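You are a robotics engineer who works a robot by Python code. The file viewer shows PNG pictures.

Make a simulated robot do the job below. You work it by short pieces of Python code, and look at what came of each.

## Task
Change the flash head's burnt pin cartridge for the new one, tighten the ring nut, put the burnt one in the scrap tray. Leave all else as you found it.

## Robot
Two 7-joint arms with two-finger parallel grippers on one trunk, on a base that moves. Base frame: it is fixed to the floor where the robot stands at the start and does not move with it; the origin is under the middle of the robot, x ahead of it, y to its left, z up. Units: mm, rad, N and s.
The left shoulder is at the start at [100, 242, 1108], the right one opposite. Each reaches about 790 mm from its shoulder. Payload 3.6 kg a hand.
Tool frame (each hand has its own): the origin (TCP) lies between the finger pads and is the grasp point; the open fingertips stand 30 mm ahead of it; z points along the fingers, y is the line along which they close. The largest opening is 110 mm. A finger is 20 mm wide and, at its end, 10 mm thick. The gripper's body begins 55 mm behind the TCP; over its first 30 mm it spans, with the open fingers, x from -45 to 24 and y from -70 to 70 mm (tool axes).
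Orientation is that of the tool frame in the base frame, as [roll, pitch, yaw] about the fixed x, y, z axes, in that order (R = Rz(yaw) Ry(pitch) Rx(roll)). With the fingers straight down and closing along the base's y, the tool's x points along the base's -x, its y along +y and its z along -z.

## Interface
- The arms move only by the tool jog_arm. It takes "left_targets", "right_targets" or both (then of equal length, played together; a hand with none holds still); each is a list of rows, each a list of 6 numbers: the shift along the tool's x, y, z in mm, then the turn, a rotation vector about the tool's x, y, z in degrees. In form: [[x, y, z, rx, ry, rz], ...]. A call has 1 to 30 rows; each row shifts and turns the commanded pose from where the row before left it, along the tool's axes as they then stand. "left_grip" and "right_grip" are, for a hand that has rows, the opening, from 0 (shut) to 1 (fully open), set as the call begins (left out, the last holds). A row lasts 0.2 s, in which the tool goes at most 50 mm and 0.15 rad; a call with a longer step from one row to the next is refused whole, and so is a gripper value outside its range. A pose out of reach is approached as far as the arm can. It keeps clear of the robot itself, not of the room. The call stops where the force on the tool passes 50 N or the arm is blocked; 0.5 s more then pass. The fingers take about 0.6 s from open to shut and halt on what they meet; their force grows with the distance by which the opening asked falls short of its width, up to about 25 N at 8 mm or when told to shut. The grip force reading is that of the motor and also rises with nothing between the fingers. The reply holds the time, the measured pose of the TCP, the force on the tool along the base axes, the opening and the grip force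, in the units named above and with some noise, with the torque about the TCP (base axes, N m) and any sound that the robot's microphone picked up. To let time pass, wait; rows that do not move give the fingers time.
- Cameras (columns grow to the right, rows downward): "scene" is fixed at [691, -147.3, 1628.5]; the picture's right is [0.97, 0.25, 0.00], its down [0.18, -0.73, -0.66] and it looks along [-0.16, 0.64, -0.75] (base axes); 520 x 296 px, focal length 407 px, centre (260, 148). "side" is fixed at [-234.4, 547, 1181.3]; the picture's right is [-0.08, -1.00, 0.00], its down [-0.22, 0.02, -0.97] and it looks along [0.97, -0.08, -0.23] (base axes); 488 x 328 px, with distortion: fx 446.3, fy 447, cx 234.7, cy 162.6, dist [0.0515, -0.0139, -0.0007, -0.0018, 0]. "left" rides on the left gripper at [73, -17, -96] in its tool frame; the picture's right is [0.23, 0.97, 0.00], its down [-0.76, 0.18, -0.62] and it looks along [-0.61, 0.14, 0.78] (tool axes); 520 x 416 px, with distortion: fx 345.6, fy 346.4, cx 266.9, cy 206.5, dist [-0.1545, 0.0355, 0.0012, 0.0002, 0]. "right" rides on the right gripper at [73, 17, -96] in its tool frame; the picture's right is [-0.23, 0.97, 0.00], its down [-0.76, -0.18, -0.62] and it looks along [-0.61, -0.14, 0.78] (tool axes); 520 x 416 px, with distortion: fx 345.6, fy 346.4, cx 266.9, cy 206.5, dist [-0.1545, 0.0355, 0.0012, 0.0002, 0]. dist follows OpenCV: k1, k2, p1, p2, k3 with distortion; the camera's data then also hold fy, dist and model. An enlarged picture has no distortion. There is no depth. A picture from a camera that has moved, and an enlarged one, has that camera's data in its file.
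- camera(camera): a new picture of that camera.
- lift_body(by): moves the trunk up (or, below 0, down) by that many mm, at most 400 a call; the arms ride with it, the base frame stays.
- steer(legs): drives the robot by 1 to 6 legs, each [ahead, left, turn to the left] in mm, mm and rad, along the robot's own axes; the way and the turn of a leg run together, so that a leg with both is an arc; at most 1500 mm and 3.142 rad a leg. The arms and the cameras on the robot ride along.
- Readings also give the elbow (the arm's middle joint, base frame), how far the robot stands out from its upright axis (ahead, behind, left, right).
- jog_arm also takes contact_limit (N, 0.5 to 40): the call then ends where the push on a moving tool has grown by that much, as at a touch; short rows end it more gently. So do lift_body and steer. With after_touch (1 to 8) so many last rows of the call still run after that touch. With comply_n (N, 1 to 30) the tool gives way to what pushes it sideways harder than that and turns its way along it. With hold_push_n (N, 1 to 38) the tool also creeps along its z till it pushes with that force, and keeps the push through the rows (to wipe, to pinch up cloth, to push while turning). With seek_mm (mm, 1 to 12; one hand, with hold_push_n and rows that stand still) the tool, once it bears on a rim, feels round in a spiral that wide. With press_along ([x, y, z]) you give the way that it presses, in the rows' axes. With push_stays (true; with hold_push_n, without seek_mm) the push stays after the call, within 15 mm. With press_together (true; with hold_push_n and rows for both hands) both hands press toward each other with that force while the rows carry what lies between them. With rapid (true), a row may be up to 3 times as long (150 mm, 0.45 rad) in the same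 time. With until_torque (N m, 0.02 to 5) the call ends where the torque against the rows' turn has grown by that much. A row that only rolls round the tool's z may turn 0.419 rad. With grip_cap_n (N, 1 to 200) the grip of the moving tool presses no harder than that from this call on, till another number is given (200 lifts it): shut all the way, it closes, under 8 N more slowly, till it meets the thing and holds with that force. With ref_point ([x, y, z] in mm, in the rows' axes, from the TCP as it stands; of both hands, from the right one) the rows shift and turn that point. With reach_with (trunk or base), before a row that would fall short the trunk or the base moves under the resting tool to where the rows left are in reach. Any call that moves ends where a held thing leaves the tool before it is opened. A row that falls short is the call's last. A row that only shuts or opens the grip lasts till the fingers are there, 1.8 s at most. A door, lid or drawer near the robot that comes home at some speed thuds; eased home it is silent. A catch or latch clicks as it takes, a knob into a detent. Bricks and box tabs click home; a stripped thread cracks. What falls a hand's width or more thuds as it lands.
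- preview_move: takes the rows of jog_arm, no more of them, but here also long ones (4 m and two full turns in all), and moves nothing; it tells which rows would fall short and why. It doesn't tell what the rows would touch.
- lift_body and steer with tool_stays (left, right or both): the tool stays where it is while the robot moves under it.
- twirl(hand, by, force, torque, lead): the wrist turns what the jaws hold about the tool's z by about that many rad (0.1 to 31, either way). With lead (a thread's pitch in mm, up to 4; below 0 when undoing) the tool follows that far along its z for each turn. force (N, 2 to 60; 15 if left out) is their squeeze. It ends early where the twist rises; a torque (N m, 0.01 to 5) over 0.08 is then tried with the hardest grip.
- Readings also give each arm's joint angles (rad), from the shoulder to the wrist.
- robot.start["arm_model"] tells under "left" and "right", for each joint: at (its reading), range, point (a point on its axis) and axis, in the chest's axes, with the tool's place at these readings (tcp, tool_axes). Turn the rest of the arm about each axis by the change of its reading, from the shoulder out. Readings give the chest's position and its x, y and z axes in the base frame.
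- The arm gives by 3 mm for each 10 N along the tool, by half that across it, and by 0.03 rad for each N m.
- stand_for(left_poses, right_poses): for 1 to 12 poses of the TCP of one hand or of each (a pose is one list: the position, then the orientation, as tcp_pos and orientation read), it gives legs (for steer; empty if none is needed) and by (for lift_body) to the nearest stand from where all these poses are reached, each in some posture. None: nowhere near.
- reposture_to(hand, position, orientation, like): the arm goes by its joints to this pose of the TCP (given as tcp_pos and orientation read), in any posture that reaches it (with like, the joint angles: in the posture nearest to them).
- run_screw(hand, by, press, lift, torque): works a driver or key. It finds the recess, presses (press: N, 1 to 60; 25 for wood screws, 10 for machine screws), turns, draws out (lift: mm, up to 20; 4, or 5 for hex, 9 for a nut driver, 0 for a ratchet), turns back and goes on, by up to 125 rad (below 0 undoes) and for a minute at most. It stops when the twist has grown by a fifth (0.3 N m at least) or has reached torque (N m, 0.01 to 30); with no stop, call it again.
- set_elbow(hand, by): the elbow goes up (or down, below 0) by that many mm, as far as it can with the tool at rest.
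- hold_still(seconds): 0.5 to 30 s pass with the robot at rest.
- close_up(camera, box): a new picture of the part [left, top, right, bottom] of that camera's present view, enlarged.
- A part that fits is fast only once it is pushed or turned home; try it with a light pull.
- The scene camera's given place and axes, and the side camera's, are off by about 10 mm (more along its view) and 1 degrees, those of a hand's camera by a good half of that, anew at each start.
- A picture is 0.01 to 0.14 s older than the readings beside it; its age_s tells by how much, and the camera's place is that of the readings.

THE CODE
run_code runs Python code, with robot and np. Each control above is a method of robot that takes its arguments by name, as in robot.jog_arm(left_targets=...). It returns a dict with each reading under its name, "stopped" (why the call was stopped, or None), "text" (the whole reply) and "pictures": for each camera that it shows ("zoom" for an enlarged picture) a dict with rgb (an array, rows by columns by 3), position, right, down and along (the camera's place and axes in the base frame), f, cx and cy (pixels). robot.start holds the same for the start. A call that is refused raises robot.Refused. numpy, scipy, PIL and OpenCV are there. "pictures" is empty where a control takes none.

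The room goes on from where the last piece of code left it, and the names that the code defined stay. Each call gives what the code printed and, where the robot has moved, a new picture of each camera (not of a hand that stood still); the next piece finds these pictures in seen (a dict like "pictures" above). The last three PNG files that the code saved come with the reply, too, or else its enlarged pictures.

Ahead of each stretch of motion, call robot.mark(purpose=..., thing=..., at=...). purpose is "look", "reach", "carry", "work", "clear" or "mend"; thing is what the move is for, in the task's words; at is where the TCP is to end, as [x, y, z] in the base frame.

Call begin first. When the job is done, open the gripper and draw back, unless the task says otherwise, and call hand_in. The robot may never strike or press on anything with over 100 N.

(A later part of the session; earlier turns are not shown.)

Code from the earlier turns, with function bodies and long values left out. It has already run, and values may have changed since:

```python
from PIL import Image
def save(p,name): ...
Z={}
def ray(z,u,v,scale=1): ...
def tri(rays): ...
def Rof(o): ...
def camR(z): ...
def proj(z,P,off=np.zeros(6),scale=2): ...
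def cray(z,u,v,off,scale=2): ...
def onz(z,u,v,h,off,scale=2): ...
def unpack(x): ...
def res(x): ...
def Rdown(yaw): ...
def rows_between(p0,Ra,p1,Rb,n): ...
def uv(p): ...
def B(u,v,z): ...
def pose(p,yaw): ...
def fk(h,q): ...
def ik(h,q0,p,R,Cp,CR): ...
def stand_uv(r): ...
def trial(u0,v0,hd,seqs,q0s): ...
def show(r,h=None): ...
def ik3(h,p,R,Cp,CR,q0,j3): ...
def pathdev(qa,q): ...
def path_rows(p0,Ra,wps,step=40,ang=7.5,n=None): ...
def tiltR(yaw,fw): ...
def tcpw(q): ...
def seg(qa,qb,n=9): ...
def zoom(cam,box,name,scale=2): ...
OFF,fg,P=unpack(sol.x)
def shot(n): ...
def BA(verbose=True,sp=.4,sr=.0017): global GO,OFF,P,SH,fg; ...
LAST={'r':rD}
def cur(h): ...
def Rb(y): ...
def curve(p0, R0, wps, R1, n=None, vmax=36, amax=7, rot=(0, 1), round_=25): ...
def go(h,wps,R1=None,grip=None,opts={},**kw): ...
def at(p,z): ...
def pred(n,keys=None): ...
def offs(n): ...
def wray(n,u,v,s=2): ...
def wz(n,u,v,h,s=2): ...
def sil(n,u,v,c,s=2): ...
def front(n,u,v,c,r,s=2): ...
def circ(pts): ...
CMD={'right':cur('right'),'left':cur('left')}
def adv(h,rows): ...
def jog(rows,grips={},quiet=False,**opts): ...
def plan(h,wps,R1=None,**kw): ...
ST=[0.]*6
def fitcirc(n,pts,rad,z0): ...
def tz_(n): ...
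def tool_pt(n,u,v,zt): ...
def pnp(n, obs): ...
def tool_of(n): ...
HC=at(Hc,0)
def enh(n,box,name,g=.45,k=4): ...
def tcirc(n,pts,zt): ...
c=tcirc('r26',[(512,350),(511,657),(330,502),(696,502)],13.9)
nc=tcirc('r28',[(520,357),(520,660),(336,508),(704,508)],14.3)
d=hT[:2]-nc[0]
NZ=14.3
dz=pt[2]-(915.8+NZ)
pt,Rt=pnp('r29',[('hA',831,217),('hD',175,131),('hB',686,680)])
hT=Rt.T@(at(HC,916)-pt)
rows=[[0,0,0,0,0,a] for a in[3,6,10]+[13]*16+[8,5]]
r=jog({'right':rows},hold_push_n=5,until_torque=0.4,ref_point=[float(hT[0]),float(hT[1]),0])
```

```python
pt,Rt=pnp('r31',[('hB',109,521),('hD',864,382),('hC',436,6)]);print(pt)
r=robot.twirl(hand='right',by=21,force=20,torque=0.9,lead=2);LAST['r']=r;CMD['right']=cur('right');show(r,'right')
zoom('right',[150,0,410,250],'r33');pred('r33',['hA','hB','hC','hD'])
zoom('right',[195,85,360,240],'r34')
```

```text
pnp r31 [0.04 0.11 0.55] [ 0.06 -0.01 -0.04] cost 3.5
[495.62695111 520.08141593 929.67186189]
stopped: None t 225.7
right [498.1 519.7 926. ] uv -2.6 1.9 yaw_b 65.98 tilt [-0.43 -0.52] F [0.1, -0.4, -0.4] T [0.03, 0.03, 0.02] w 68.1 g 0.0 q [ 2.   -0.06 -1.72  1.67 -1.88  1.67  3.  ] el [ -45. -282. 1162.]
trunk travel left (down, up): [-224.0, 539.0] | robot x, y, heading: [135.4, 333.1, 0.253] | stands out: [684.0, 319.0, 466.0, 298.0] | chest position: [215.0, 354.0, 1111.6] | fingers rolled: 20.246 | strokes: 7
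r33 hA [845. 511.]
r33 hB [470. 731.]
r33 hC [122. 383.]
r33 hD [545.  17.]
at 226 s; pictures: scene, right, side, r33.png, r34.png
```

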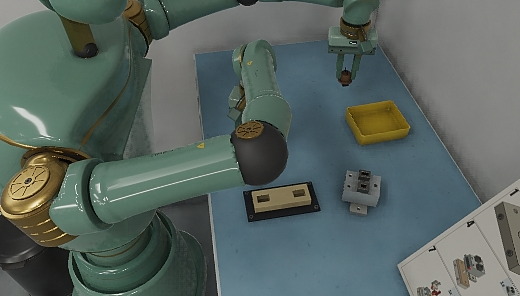

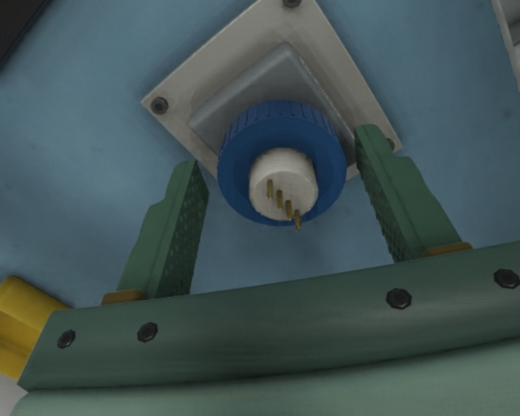

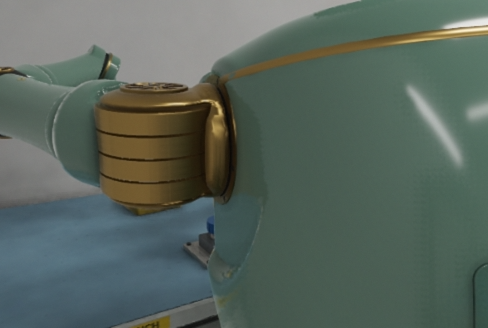

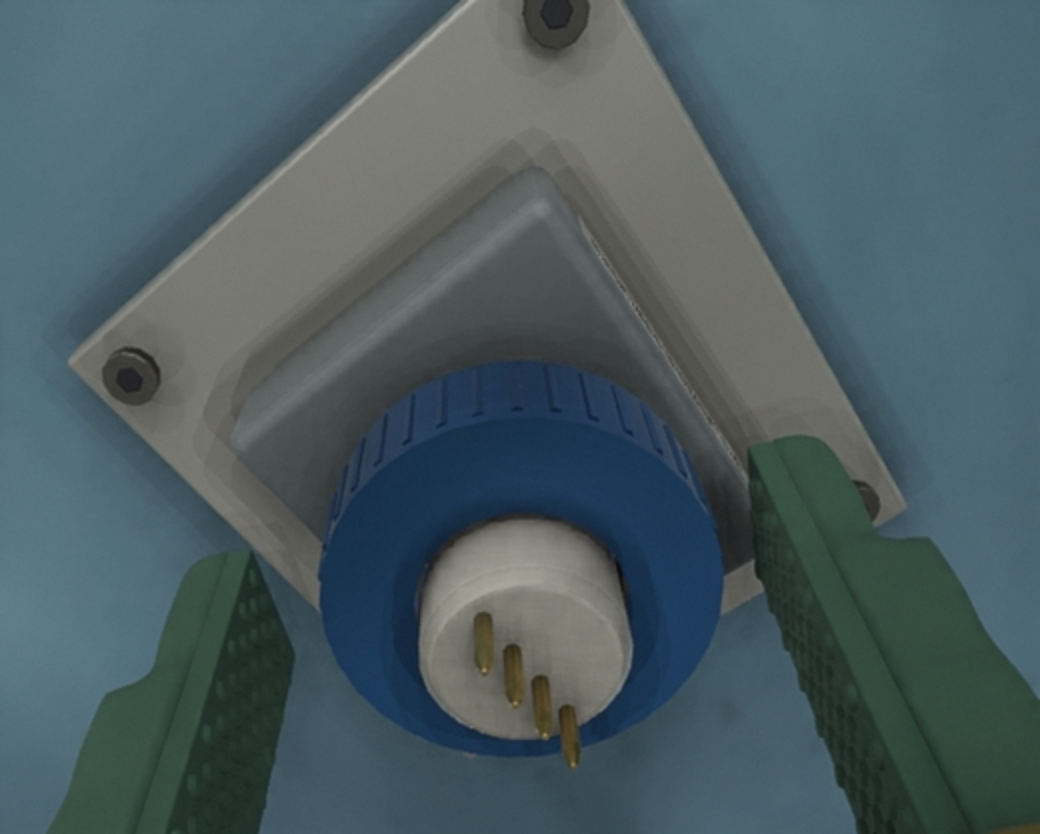

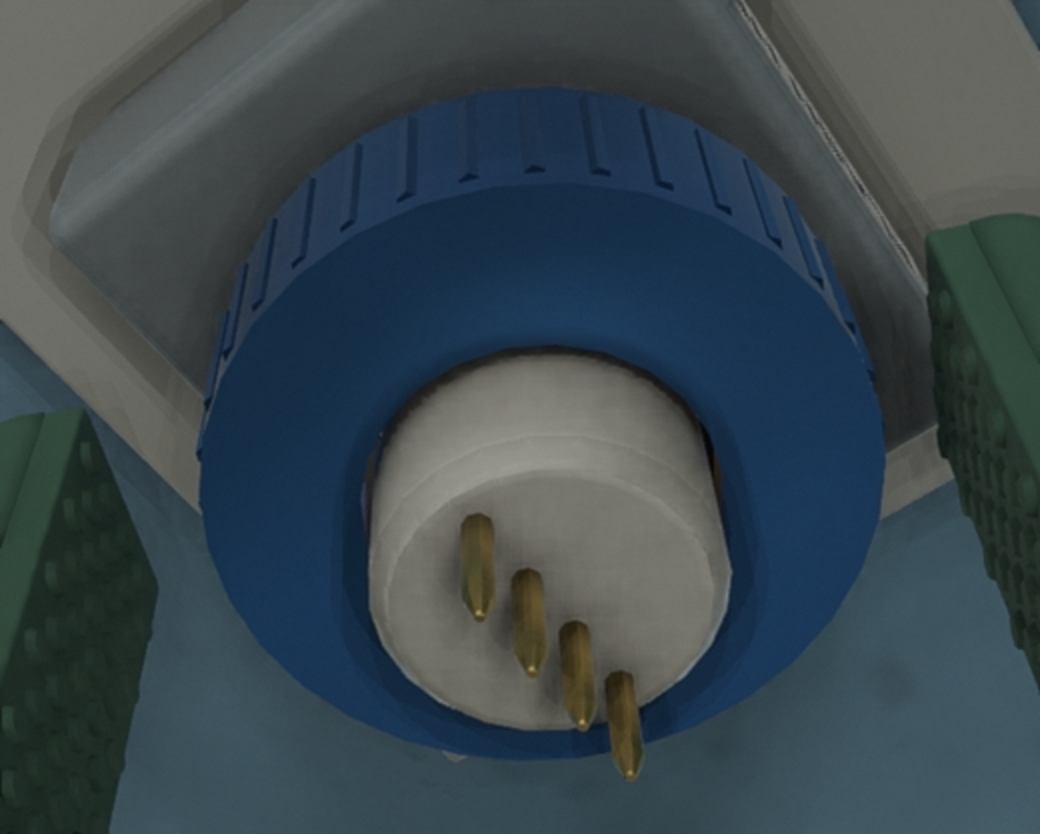

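```python
print(r['text'][-300:])
pt,Rt=pnp('r33',[('hC',129,380),('hD',556,13)]);hT=Rt.T@(at(HC,910)-pt);print(pt,hT)
zoom('side',[185,200,265,254],'s6')
a=np.asarray(Z['s1']['rgb'])[:,60:260];b=np.asarray(Z['s6']['rgb'])[:,60:260]
Image.fromarray(np.hstack([a,b]).astype(np.uint8)).resize((1200,981),Image.BICUBIC).save('cmp.png')
for n in('s1','s6'):
    im=np.asarray(Z[n]['rgb']).astype(float);col=im[:,146:152].mean(1);bl=(col[:,2]-col[:,0])/(col.sum(1)+1)
    idx=np.where(bl>(np.percentile(bl,92)+np.percentile(bl,40))/2)[0];print(n,idx.min(),idx.max())
```

```text
2.4]
trunk travel left (down, up): [-224.0, 539.0]
robot x, y, heading: [135.4, 333.1, 0.253]
stands out: [684.0, 319.0, 466.0, 298.0]
chest position: [215.0, 354.0, 1111.6]
chest axes: [[0.9434, 0.2443, -0.2243], [-0.2508, 0.968, -0.0002], [0.2171, 0.0564, 0.9745]]
fingers rolled: 20.246
strokes: 7
pnp r33 [ 1.37  0.16 -0.23] [ 0.02 -0.01 -0.05] cost 1.3
[497.81586319 519.56354698 927.62342462] [-0.48163839  1.50593616 17.62940326]
s1 138 197
s6 138 197
at 226 s; pictures: s6.png, cmp.png
```

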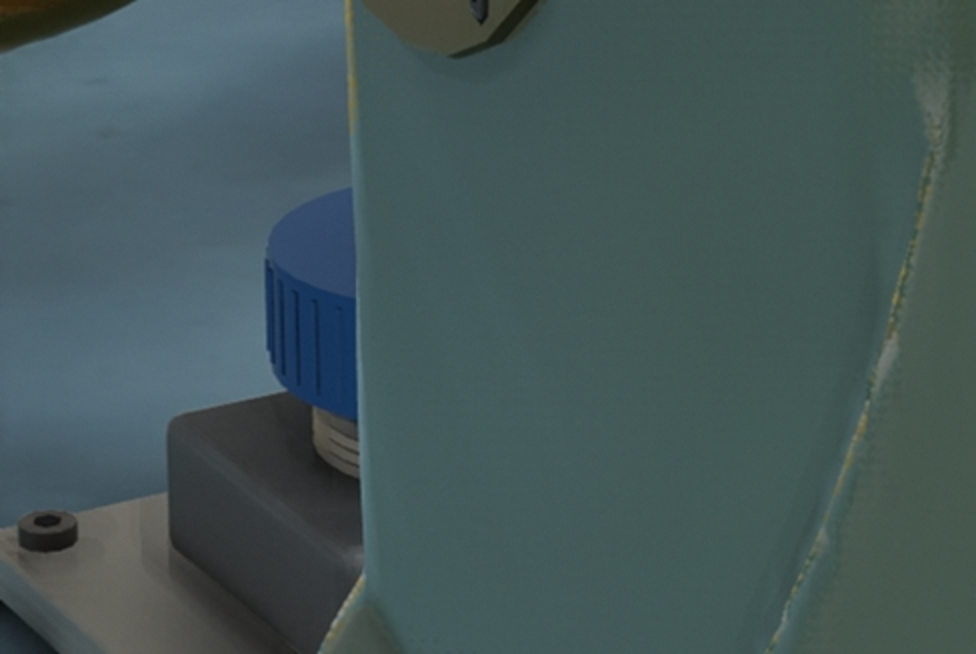

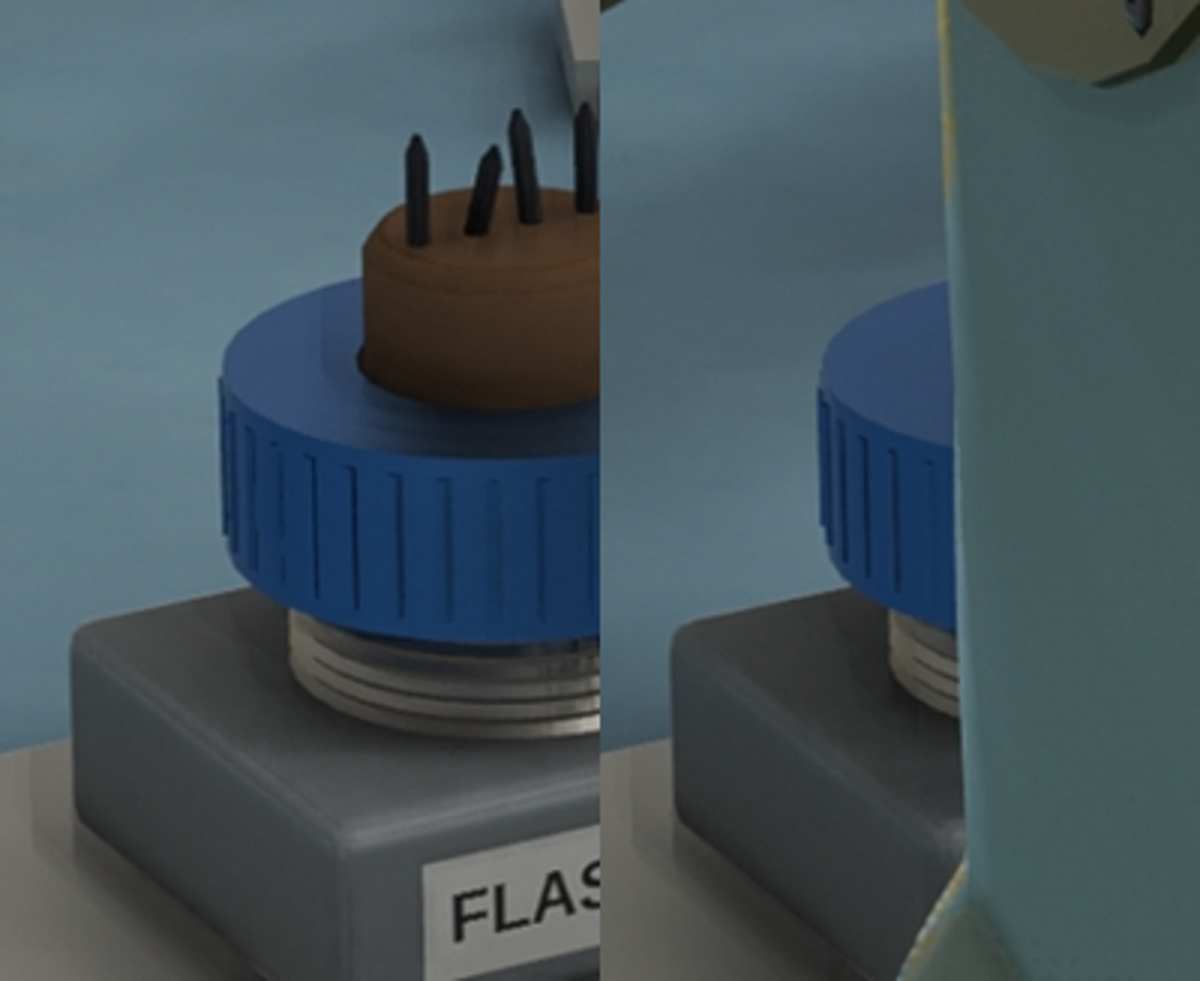

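```python
p,R=CMD['right']
tgt=at(HC,924.5)+(p-pt)*[1,1,0]*.5
r=jog({'right':plan('right',[tgt],Rb(66+50),n=7)+[ST]},quiet=False)
r=jog({'right':[ST]*3},{'right':0})
zoom('right',[195,85,360,240],'r35')
if np.linalg.norm(r['right_wrist_force'])<12:
    r=jog({'right':[[0,0,0,0,0,.8]]*20},until_torque=0.8)
    zoom('right',[195,85,360,240],'r36')
```

```text
stopped: None t 227.5
right [497.2 518.7 925.8] uv -3.8 1.4 yaw_b 116.4 tilt [0.17 0.2 ] F [-0.1, -0.3, 0.2] T [-0.02, -0.01, 0.01] w 68.1 g 0.0 q [ 2.04 -0.06 -1.77  1.69 -1.83  1.59  2.16] el [ -47. -277. 1178.]
right joints allow a turn about the tool's z of: [0.873, -5.061] | trunk travel left (down, up): [-224.0, 539.0] | robot x, y, heading: [135.4, 333.1, 0.253] | stands out: [684.0, 319.0, 466.0, 298.0] | chest position: [214.9, 354.0, 1111.6]
   err [ 0.9 -1.2  1.3]
stopped: None t 228.4
right [497.6 520.2 924.7] uv -2.8 2.6 yaw_b 116.0 tilt [0.27 0.42] F [-0.7, 2.5, -0.4] T [0.31, -0.23, -0.09] w 53.2 g 24.7 q [ 2.04 -0.06 -1.77  1.7  -1.83  1.59  2.17] el [ -47. -278. 1176.]
right joints allow a turn about the tool's z of: [0.873, -5.061] | trunk travel left (down, up): [-224.0, 539.0] | robot x, y, heading: [135.4, 333.1, 0.253] | stands out: [684.0, 319.0, 466.0, 298.0] | chest position: [215.2, 354.4, 1111.5]
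   err [1.3 0.3 0.2]
stopped: None t 234.7
right [494.8 520.3 925.4] uv -5.3 3.8 yaw_b 101.44 tilt [0.14 0.25] F [1.6, 1.7, 1.0] T [0.01, -0.02, 0.68] w 53.1 g 24.5 q [ 2.03 -0.06 -1.75  1.69 -1.85  1.61  2.42] el [ -48. -280. 1174.]
right joints allow a turn about the tool's z of: [0.524, -5.411] | trunk travel left (down, up): [-224.0, 539.0] | robot x, y, heading: [135.4, 333.1, 0.253] | stands out: [684.0, 319.0, 466.0, 298.0] | chest position: [215.0, 354.0, 1111.6]
   err [-1.5  0.4  0.9]
at 235 s; pictures: scene, right, side, r35.png, r36.png
```

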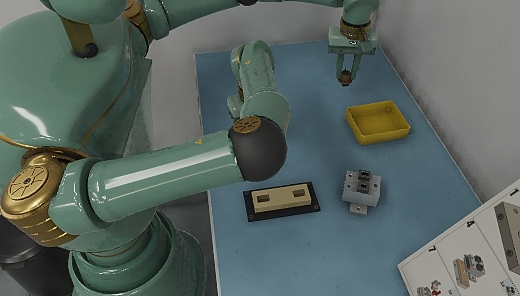

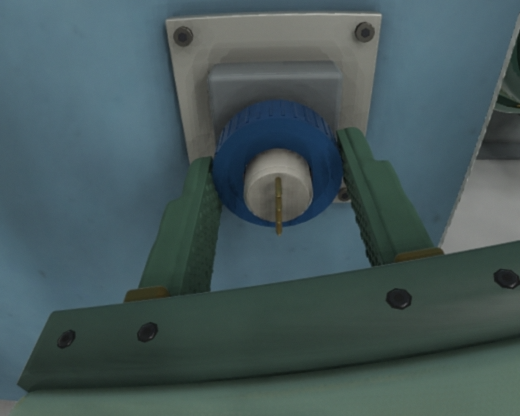

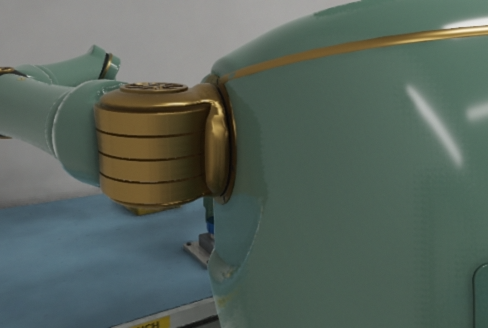

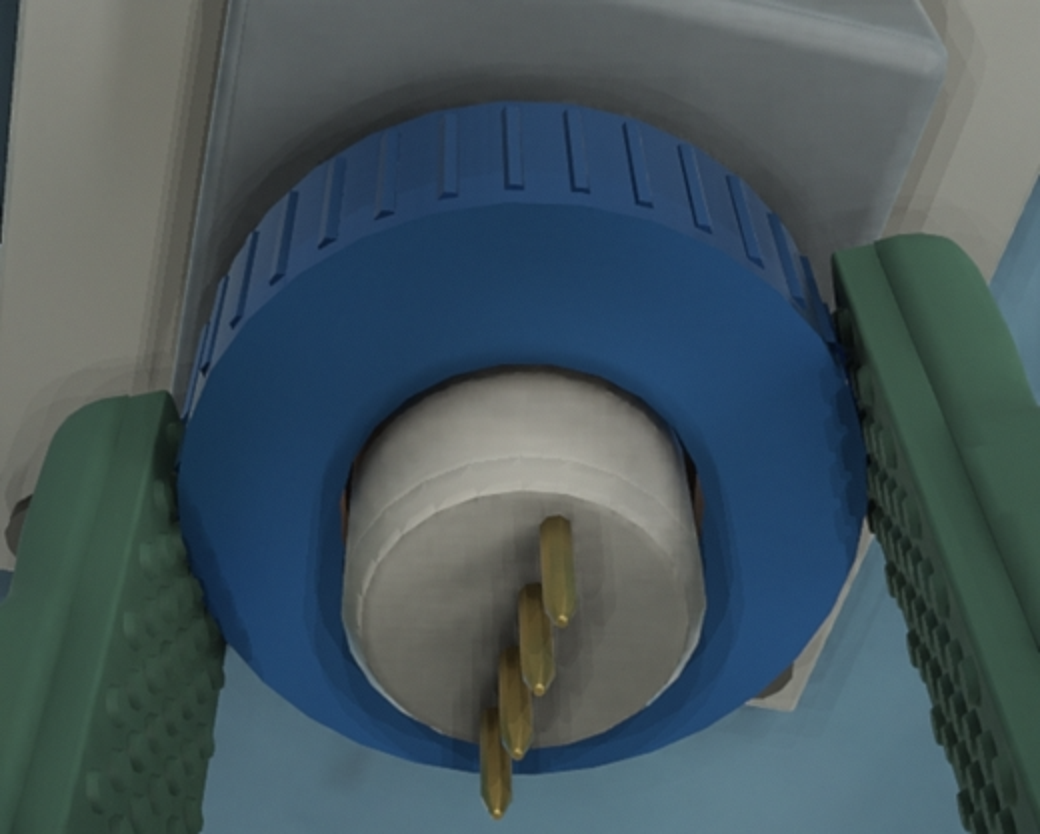

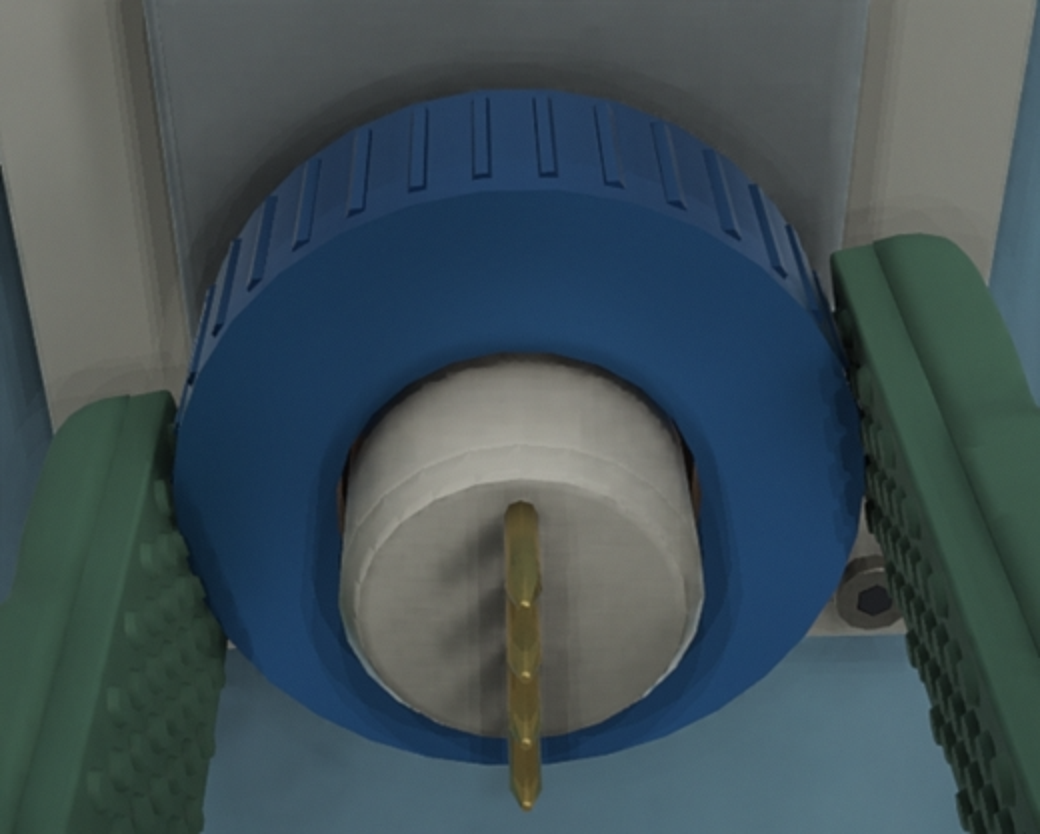

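```python
CMD['right']=cur('right')
RC=B(-20,-150,1030)
robot.mark(purpose='clear',thing='ring nut',at=RC.tolist())
p0=CMD['right'][0]
rows=[ST]*2+plan('right',[at(p0,1000),RC],round_=25)
print(robot.preview_move(right_targets=rows)['text'])
r=jog({'right':rows},{'right':80/110})
for k in('t1','t2','t3','t4'): print(k,uv(P[k]))
TP=B(303,40,0)
for u in(303,310):
    T_=B(u,40,0);print(u,robot.preview_move(left_targets=plan('left',[at(T_,960),at(T_,906)]))['text'])
zoom('scene',[215,120,302,170],'c9')
zoom('scene',[320,58,420,150],'c10')
```

```text
every row is in reach
stopped: None t 237.5
right [ 543.6  372.  1033.2] uv -23.0 -151.3 yaw_b 99.89 tilt [0.1  0.42] F [0.3, 0.6, 0.3] T [0.0, 0.01, -0.01] w 80.2 g 0.0 q [ 2.25  0.46 -1.66  2.03 -1.72  1.8   2.2 ] el [-111. -429. 1234.]
right joints allow a turn about the tool's z of: [0.873, -5.061] | trunk travel left (down, up): [-224.0, 539.0] | robot x, y, heading: [135.4, 333.1, 0.253] | stands out: [684.0, 319.0, 466.0, 412.0] | chest position: [215.0, 353.8, 1111.6]
   err [-2.2 -2.4  3.2]
t1 [251.  80. 885.]
t2 [375.  85. 884.]
t3 [380. -19. 885.]
t4 [256. -25. 885.]
303 every row is in reach
310 every row is in reach
at 238 s; pictures: scene, right, side, c9.png, c10.png
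```

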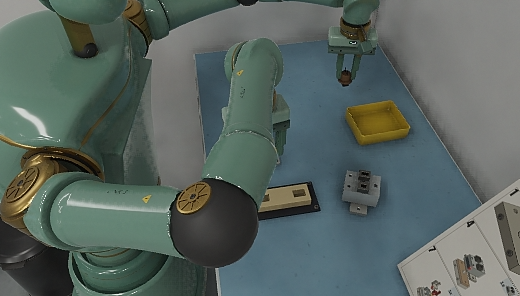

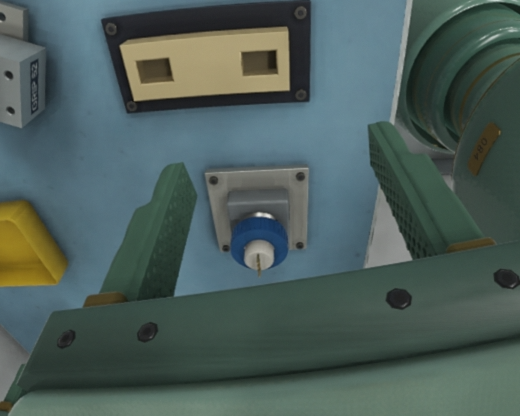

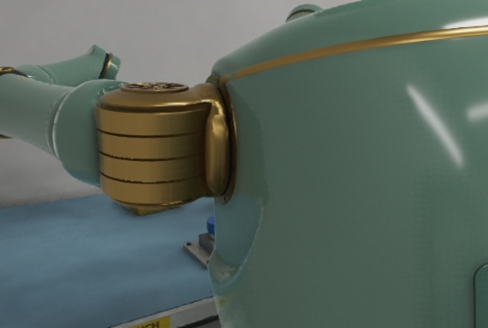

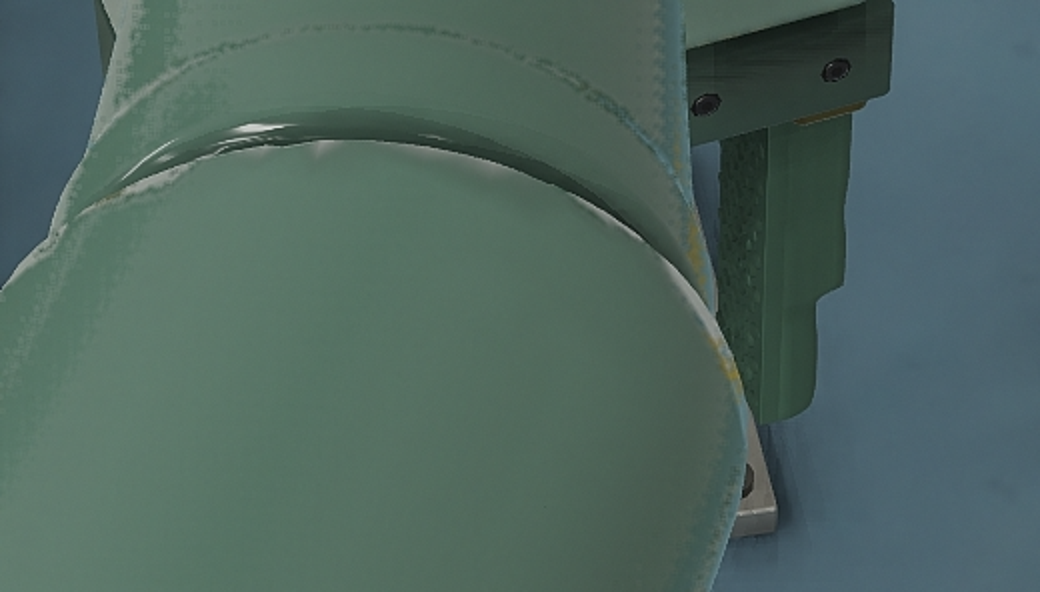

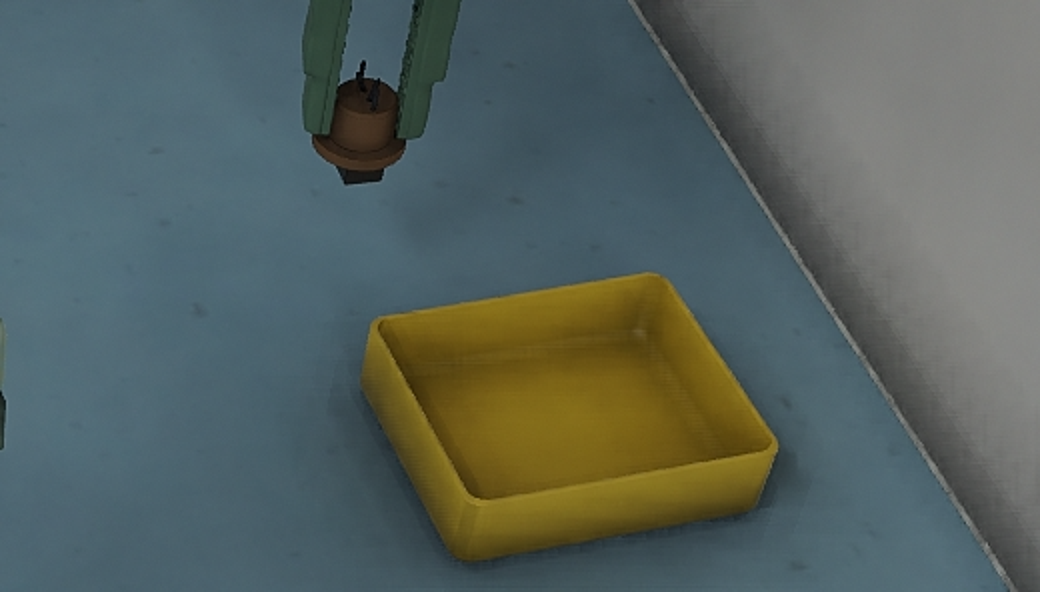

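```python
TP=B(308,36,0)
robot.mark(purpose='carry',thing='burnt pin cartridge',at=at(TP,909).tolist())
r=jog({'left':plan('left',[at(TP,968),at(TP,924)],round_=22,vmax=28)})
if np.linalg.norm(cur('left')[0][:2]-TP[:2])<8:
    r=jog({'left':[[0,0,4,0,0,0],[0,0,3,0,0,0]]+[[0,0,1.6,0,0,0]]*10},contact_limit=3)
zoom('scene',[330,80,420,150],'c11')
```

```text
stopped: None t 239.3
left [766.1 677.9 922.7] uv 307.0 33.6 yaw_b 74.8 tilt [-0.02 -0.06] F [0.3, -0.2, 0.1] T [0.01, 0.0, 0.02] w 25.3 g 25.3 q [ 1.8   0.08 -1.52  0.4  -2.25  1.94 -1.97] el [  42.  145. 1110.]
left joints allow a turn about the tool's z of: [1.047, -5.061] | trunk travel left (down, up): [-224.0, 539.0] | robot x, y, heading: [135.4, 333.1, 0.253] | stands out: [755.0, 319.0, 306.0, 411.0] | chest position: [215.1, 353.7, 1111.6]
   err [ 0.1 -2.6 -1.3]
stopped: stopped in row 9 (left hand): the force on the tool changed by as much as was asked; the commanded pose now lies on the row's line, as far along as the tool got t 241.6
left [766.1 678.6 906.3] uv 307.3 34.3 yaw_b 74.8 tilt [-0.12 -0.19] F [-0.2, 0.6, 0.1] T [0.01, 0.0, -0.01] w 25.3 g 24.9 q [ 1.77  0.1  -1.51  0.44 -2.24  1.91 -1.94] el [  40.  148. 1100.]
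left joints allow a turn about the tool's z of: [1.047, -5.061] | trunk travel left (down, up): [-224.0, 539.0] | robot x, y, heading: [135.4, 333.1, 0.253] | stands out: [753.0, 319.0, 308.0, 411.0] | chest position: [215.0, 353.8, 1111.6] | stopped in row 9 (left hand): the force on the tool changed by as much as was asked; the commanded pose now lies on the row's line, as far along as the tool got
   err [0. 0. 0.]
at 242 s; pictures: scene, left, side, c11.png
```

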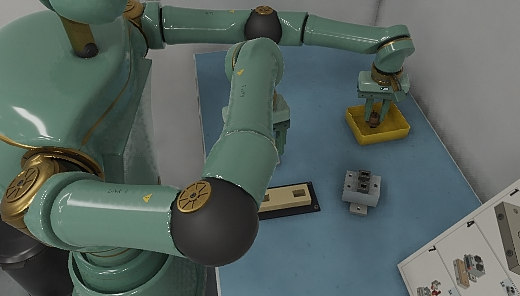

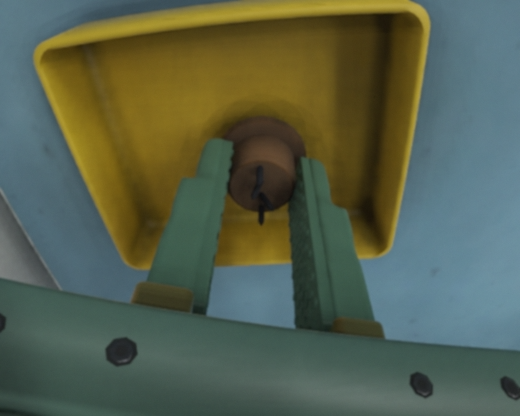

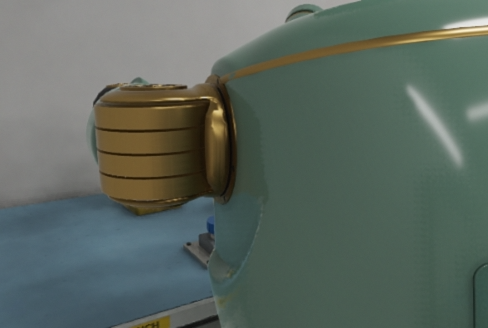

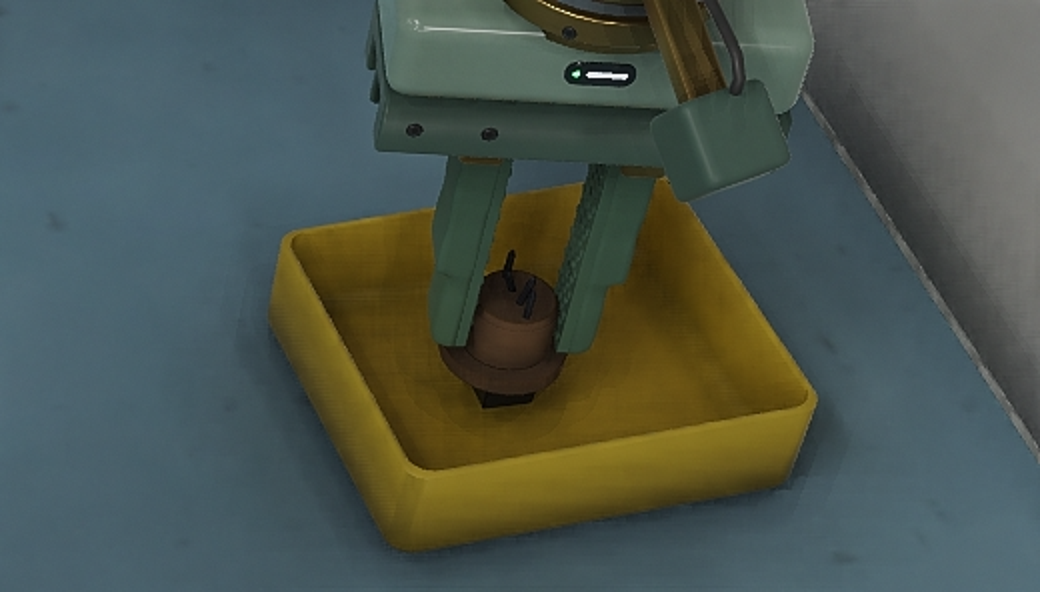

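```python
LC=B(225,115,1030)
robot.mark(purpose='clear',thing='burnt pin cartridge',at=LC.tolist())
p0=CMD['left'][0]
rows=[ST]*2+plan('left',[at(p0,975),LC],round_=25,vmax=30)
print(robot.preview_move(left_targets=rows)['text'])
r=jog({'left':rows},{'left':52/110})
zoom('scene',[335,92,422,150],'c12')
zoom('right',[195,155,325,285],'r37')
```

```text
every row is in reach
stopped: None t 244.4
left [ 658.4  718.2 1030.2] uv 226.0 115.3 yaw_b 74.8 tilt [ 0.06 -0.16] F [-0.4, 0.2, 0.1] T [-0.03, 0.0, 0.01] w 52.5 g 0.1 q [ 2.    0.63 -1.54  1.31 -2.21  2.19 -1.73] el [  20.  314. 1163.]
left joints allow a turn about the tool's z of: [1.396, -5.061] | trunk travel left (down, up): [-224.0, 539.0] | robot x, y, heading: [135.4, 333.1, 0.253] | stands out: [657.0, 319.0, 468.0, 411.0] | chest position: [214.8, 353.9, 1111.6]
   err [0.8 0.7 0.2]
at 244 s; pictures: scene, left, side, c12.png, r37.png
```

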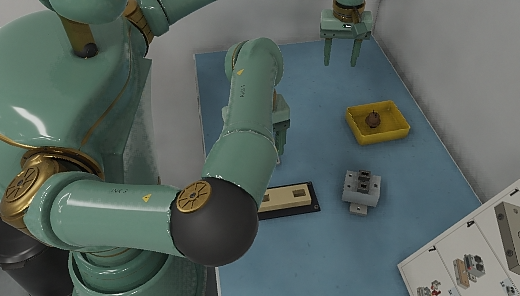

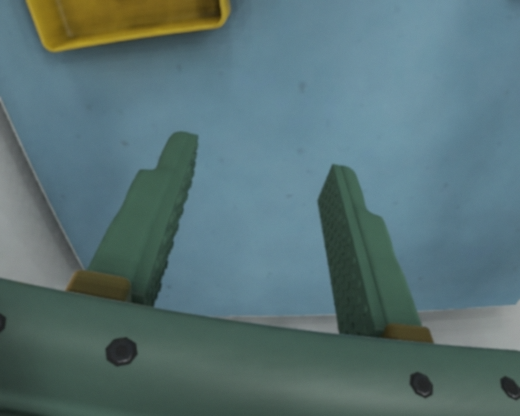

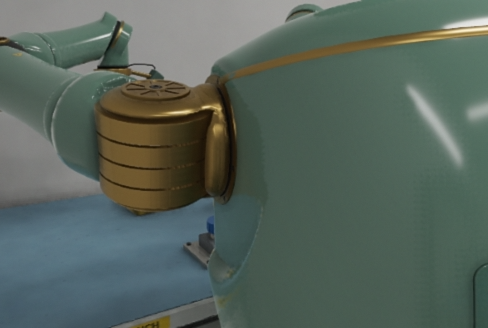

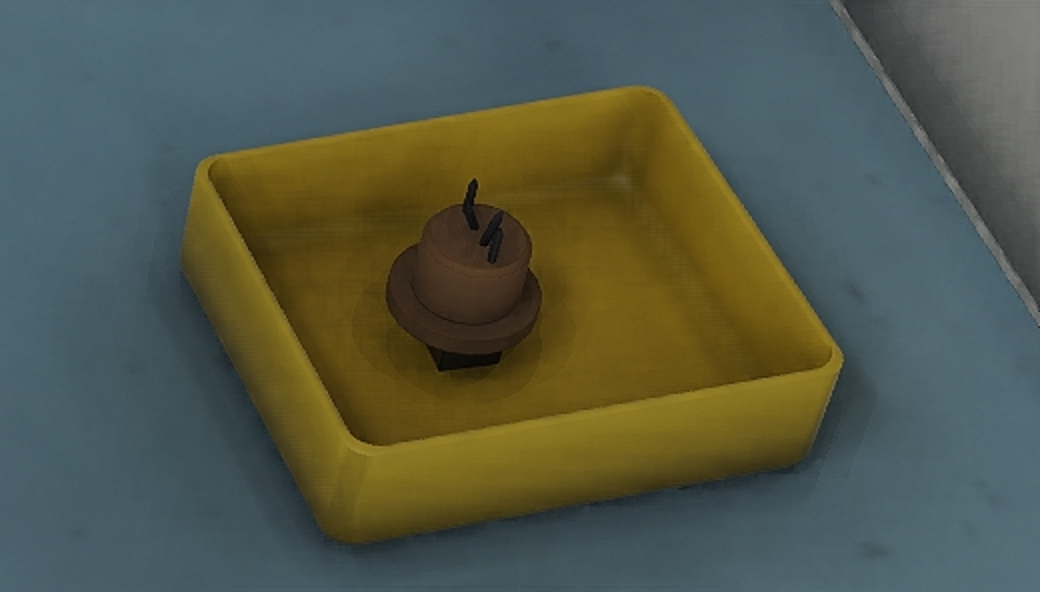

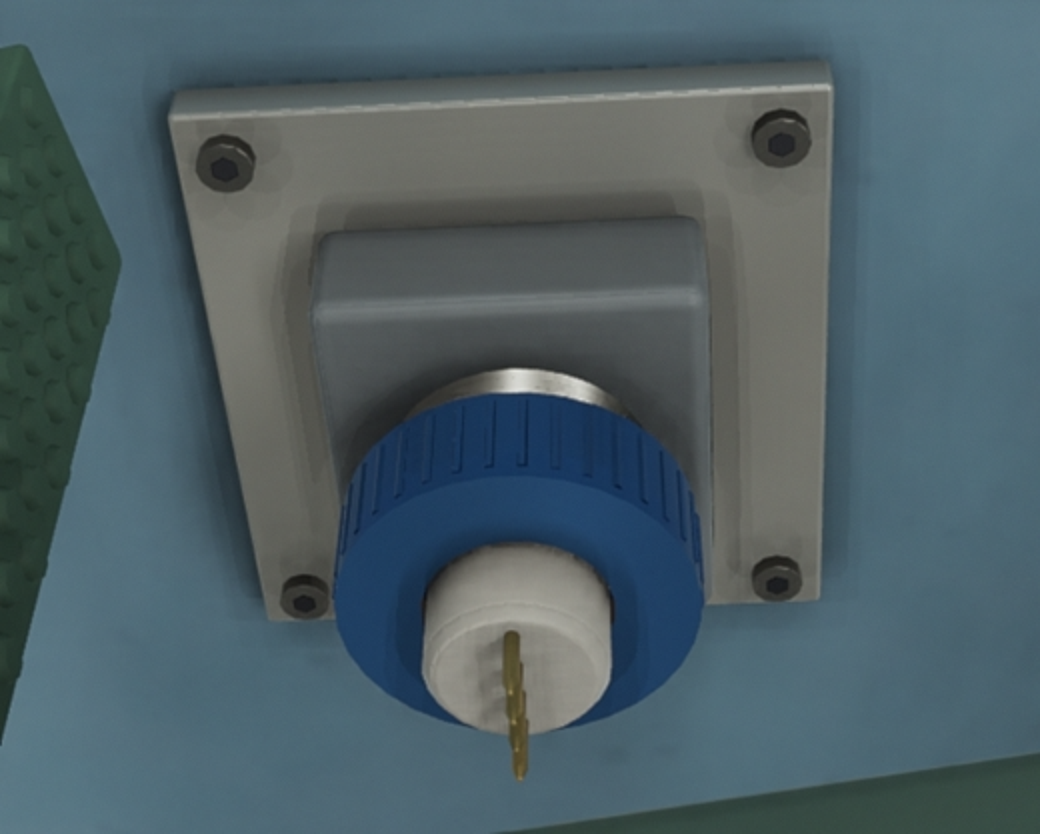

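Request:
hand_in()

```text
Handed in.
```

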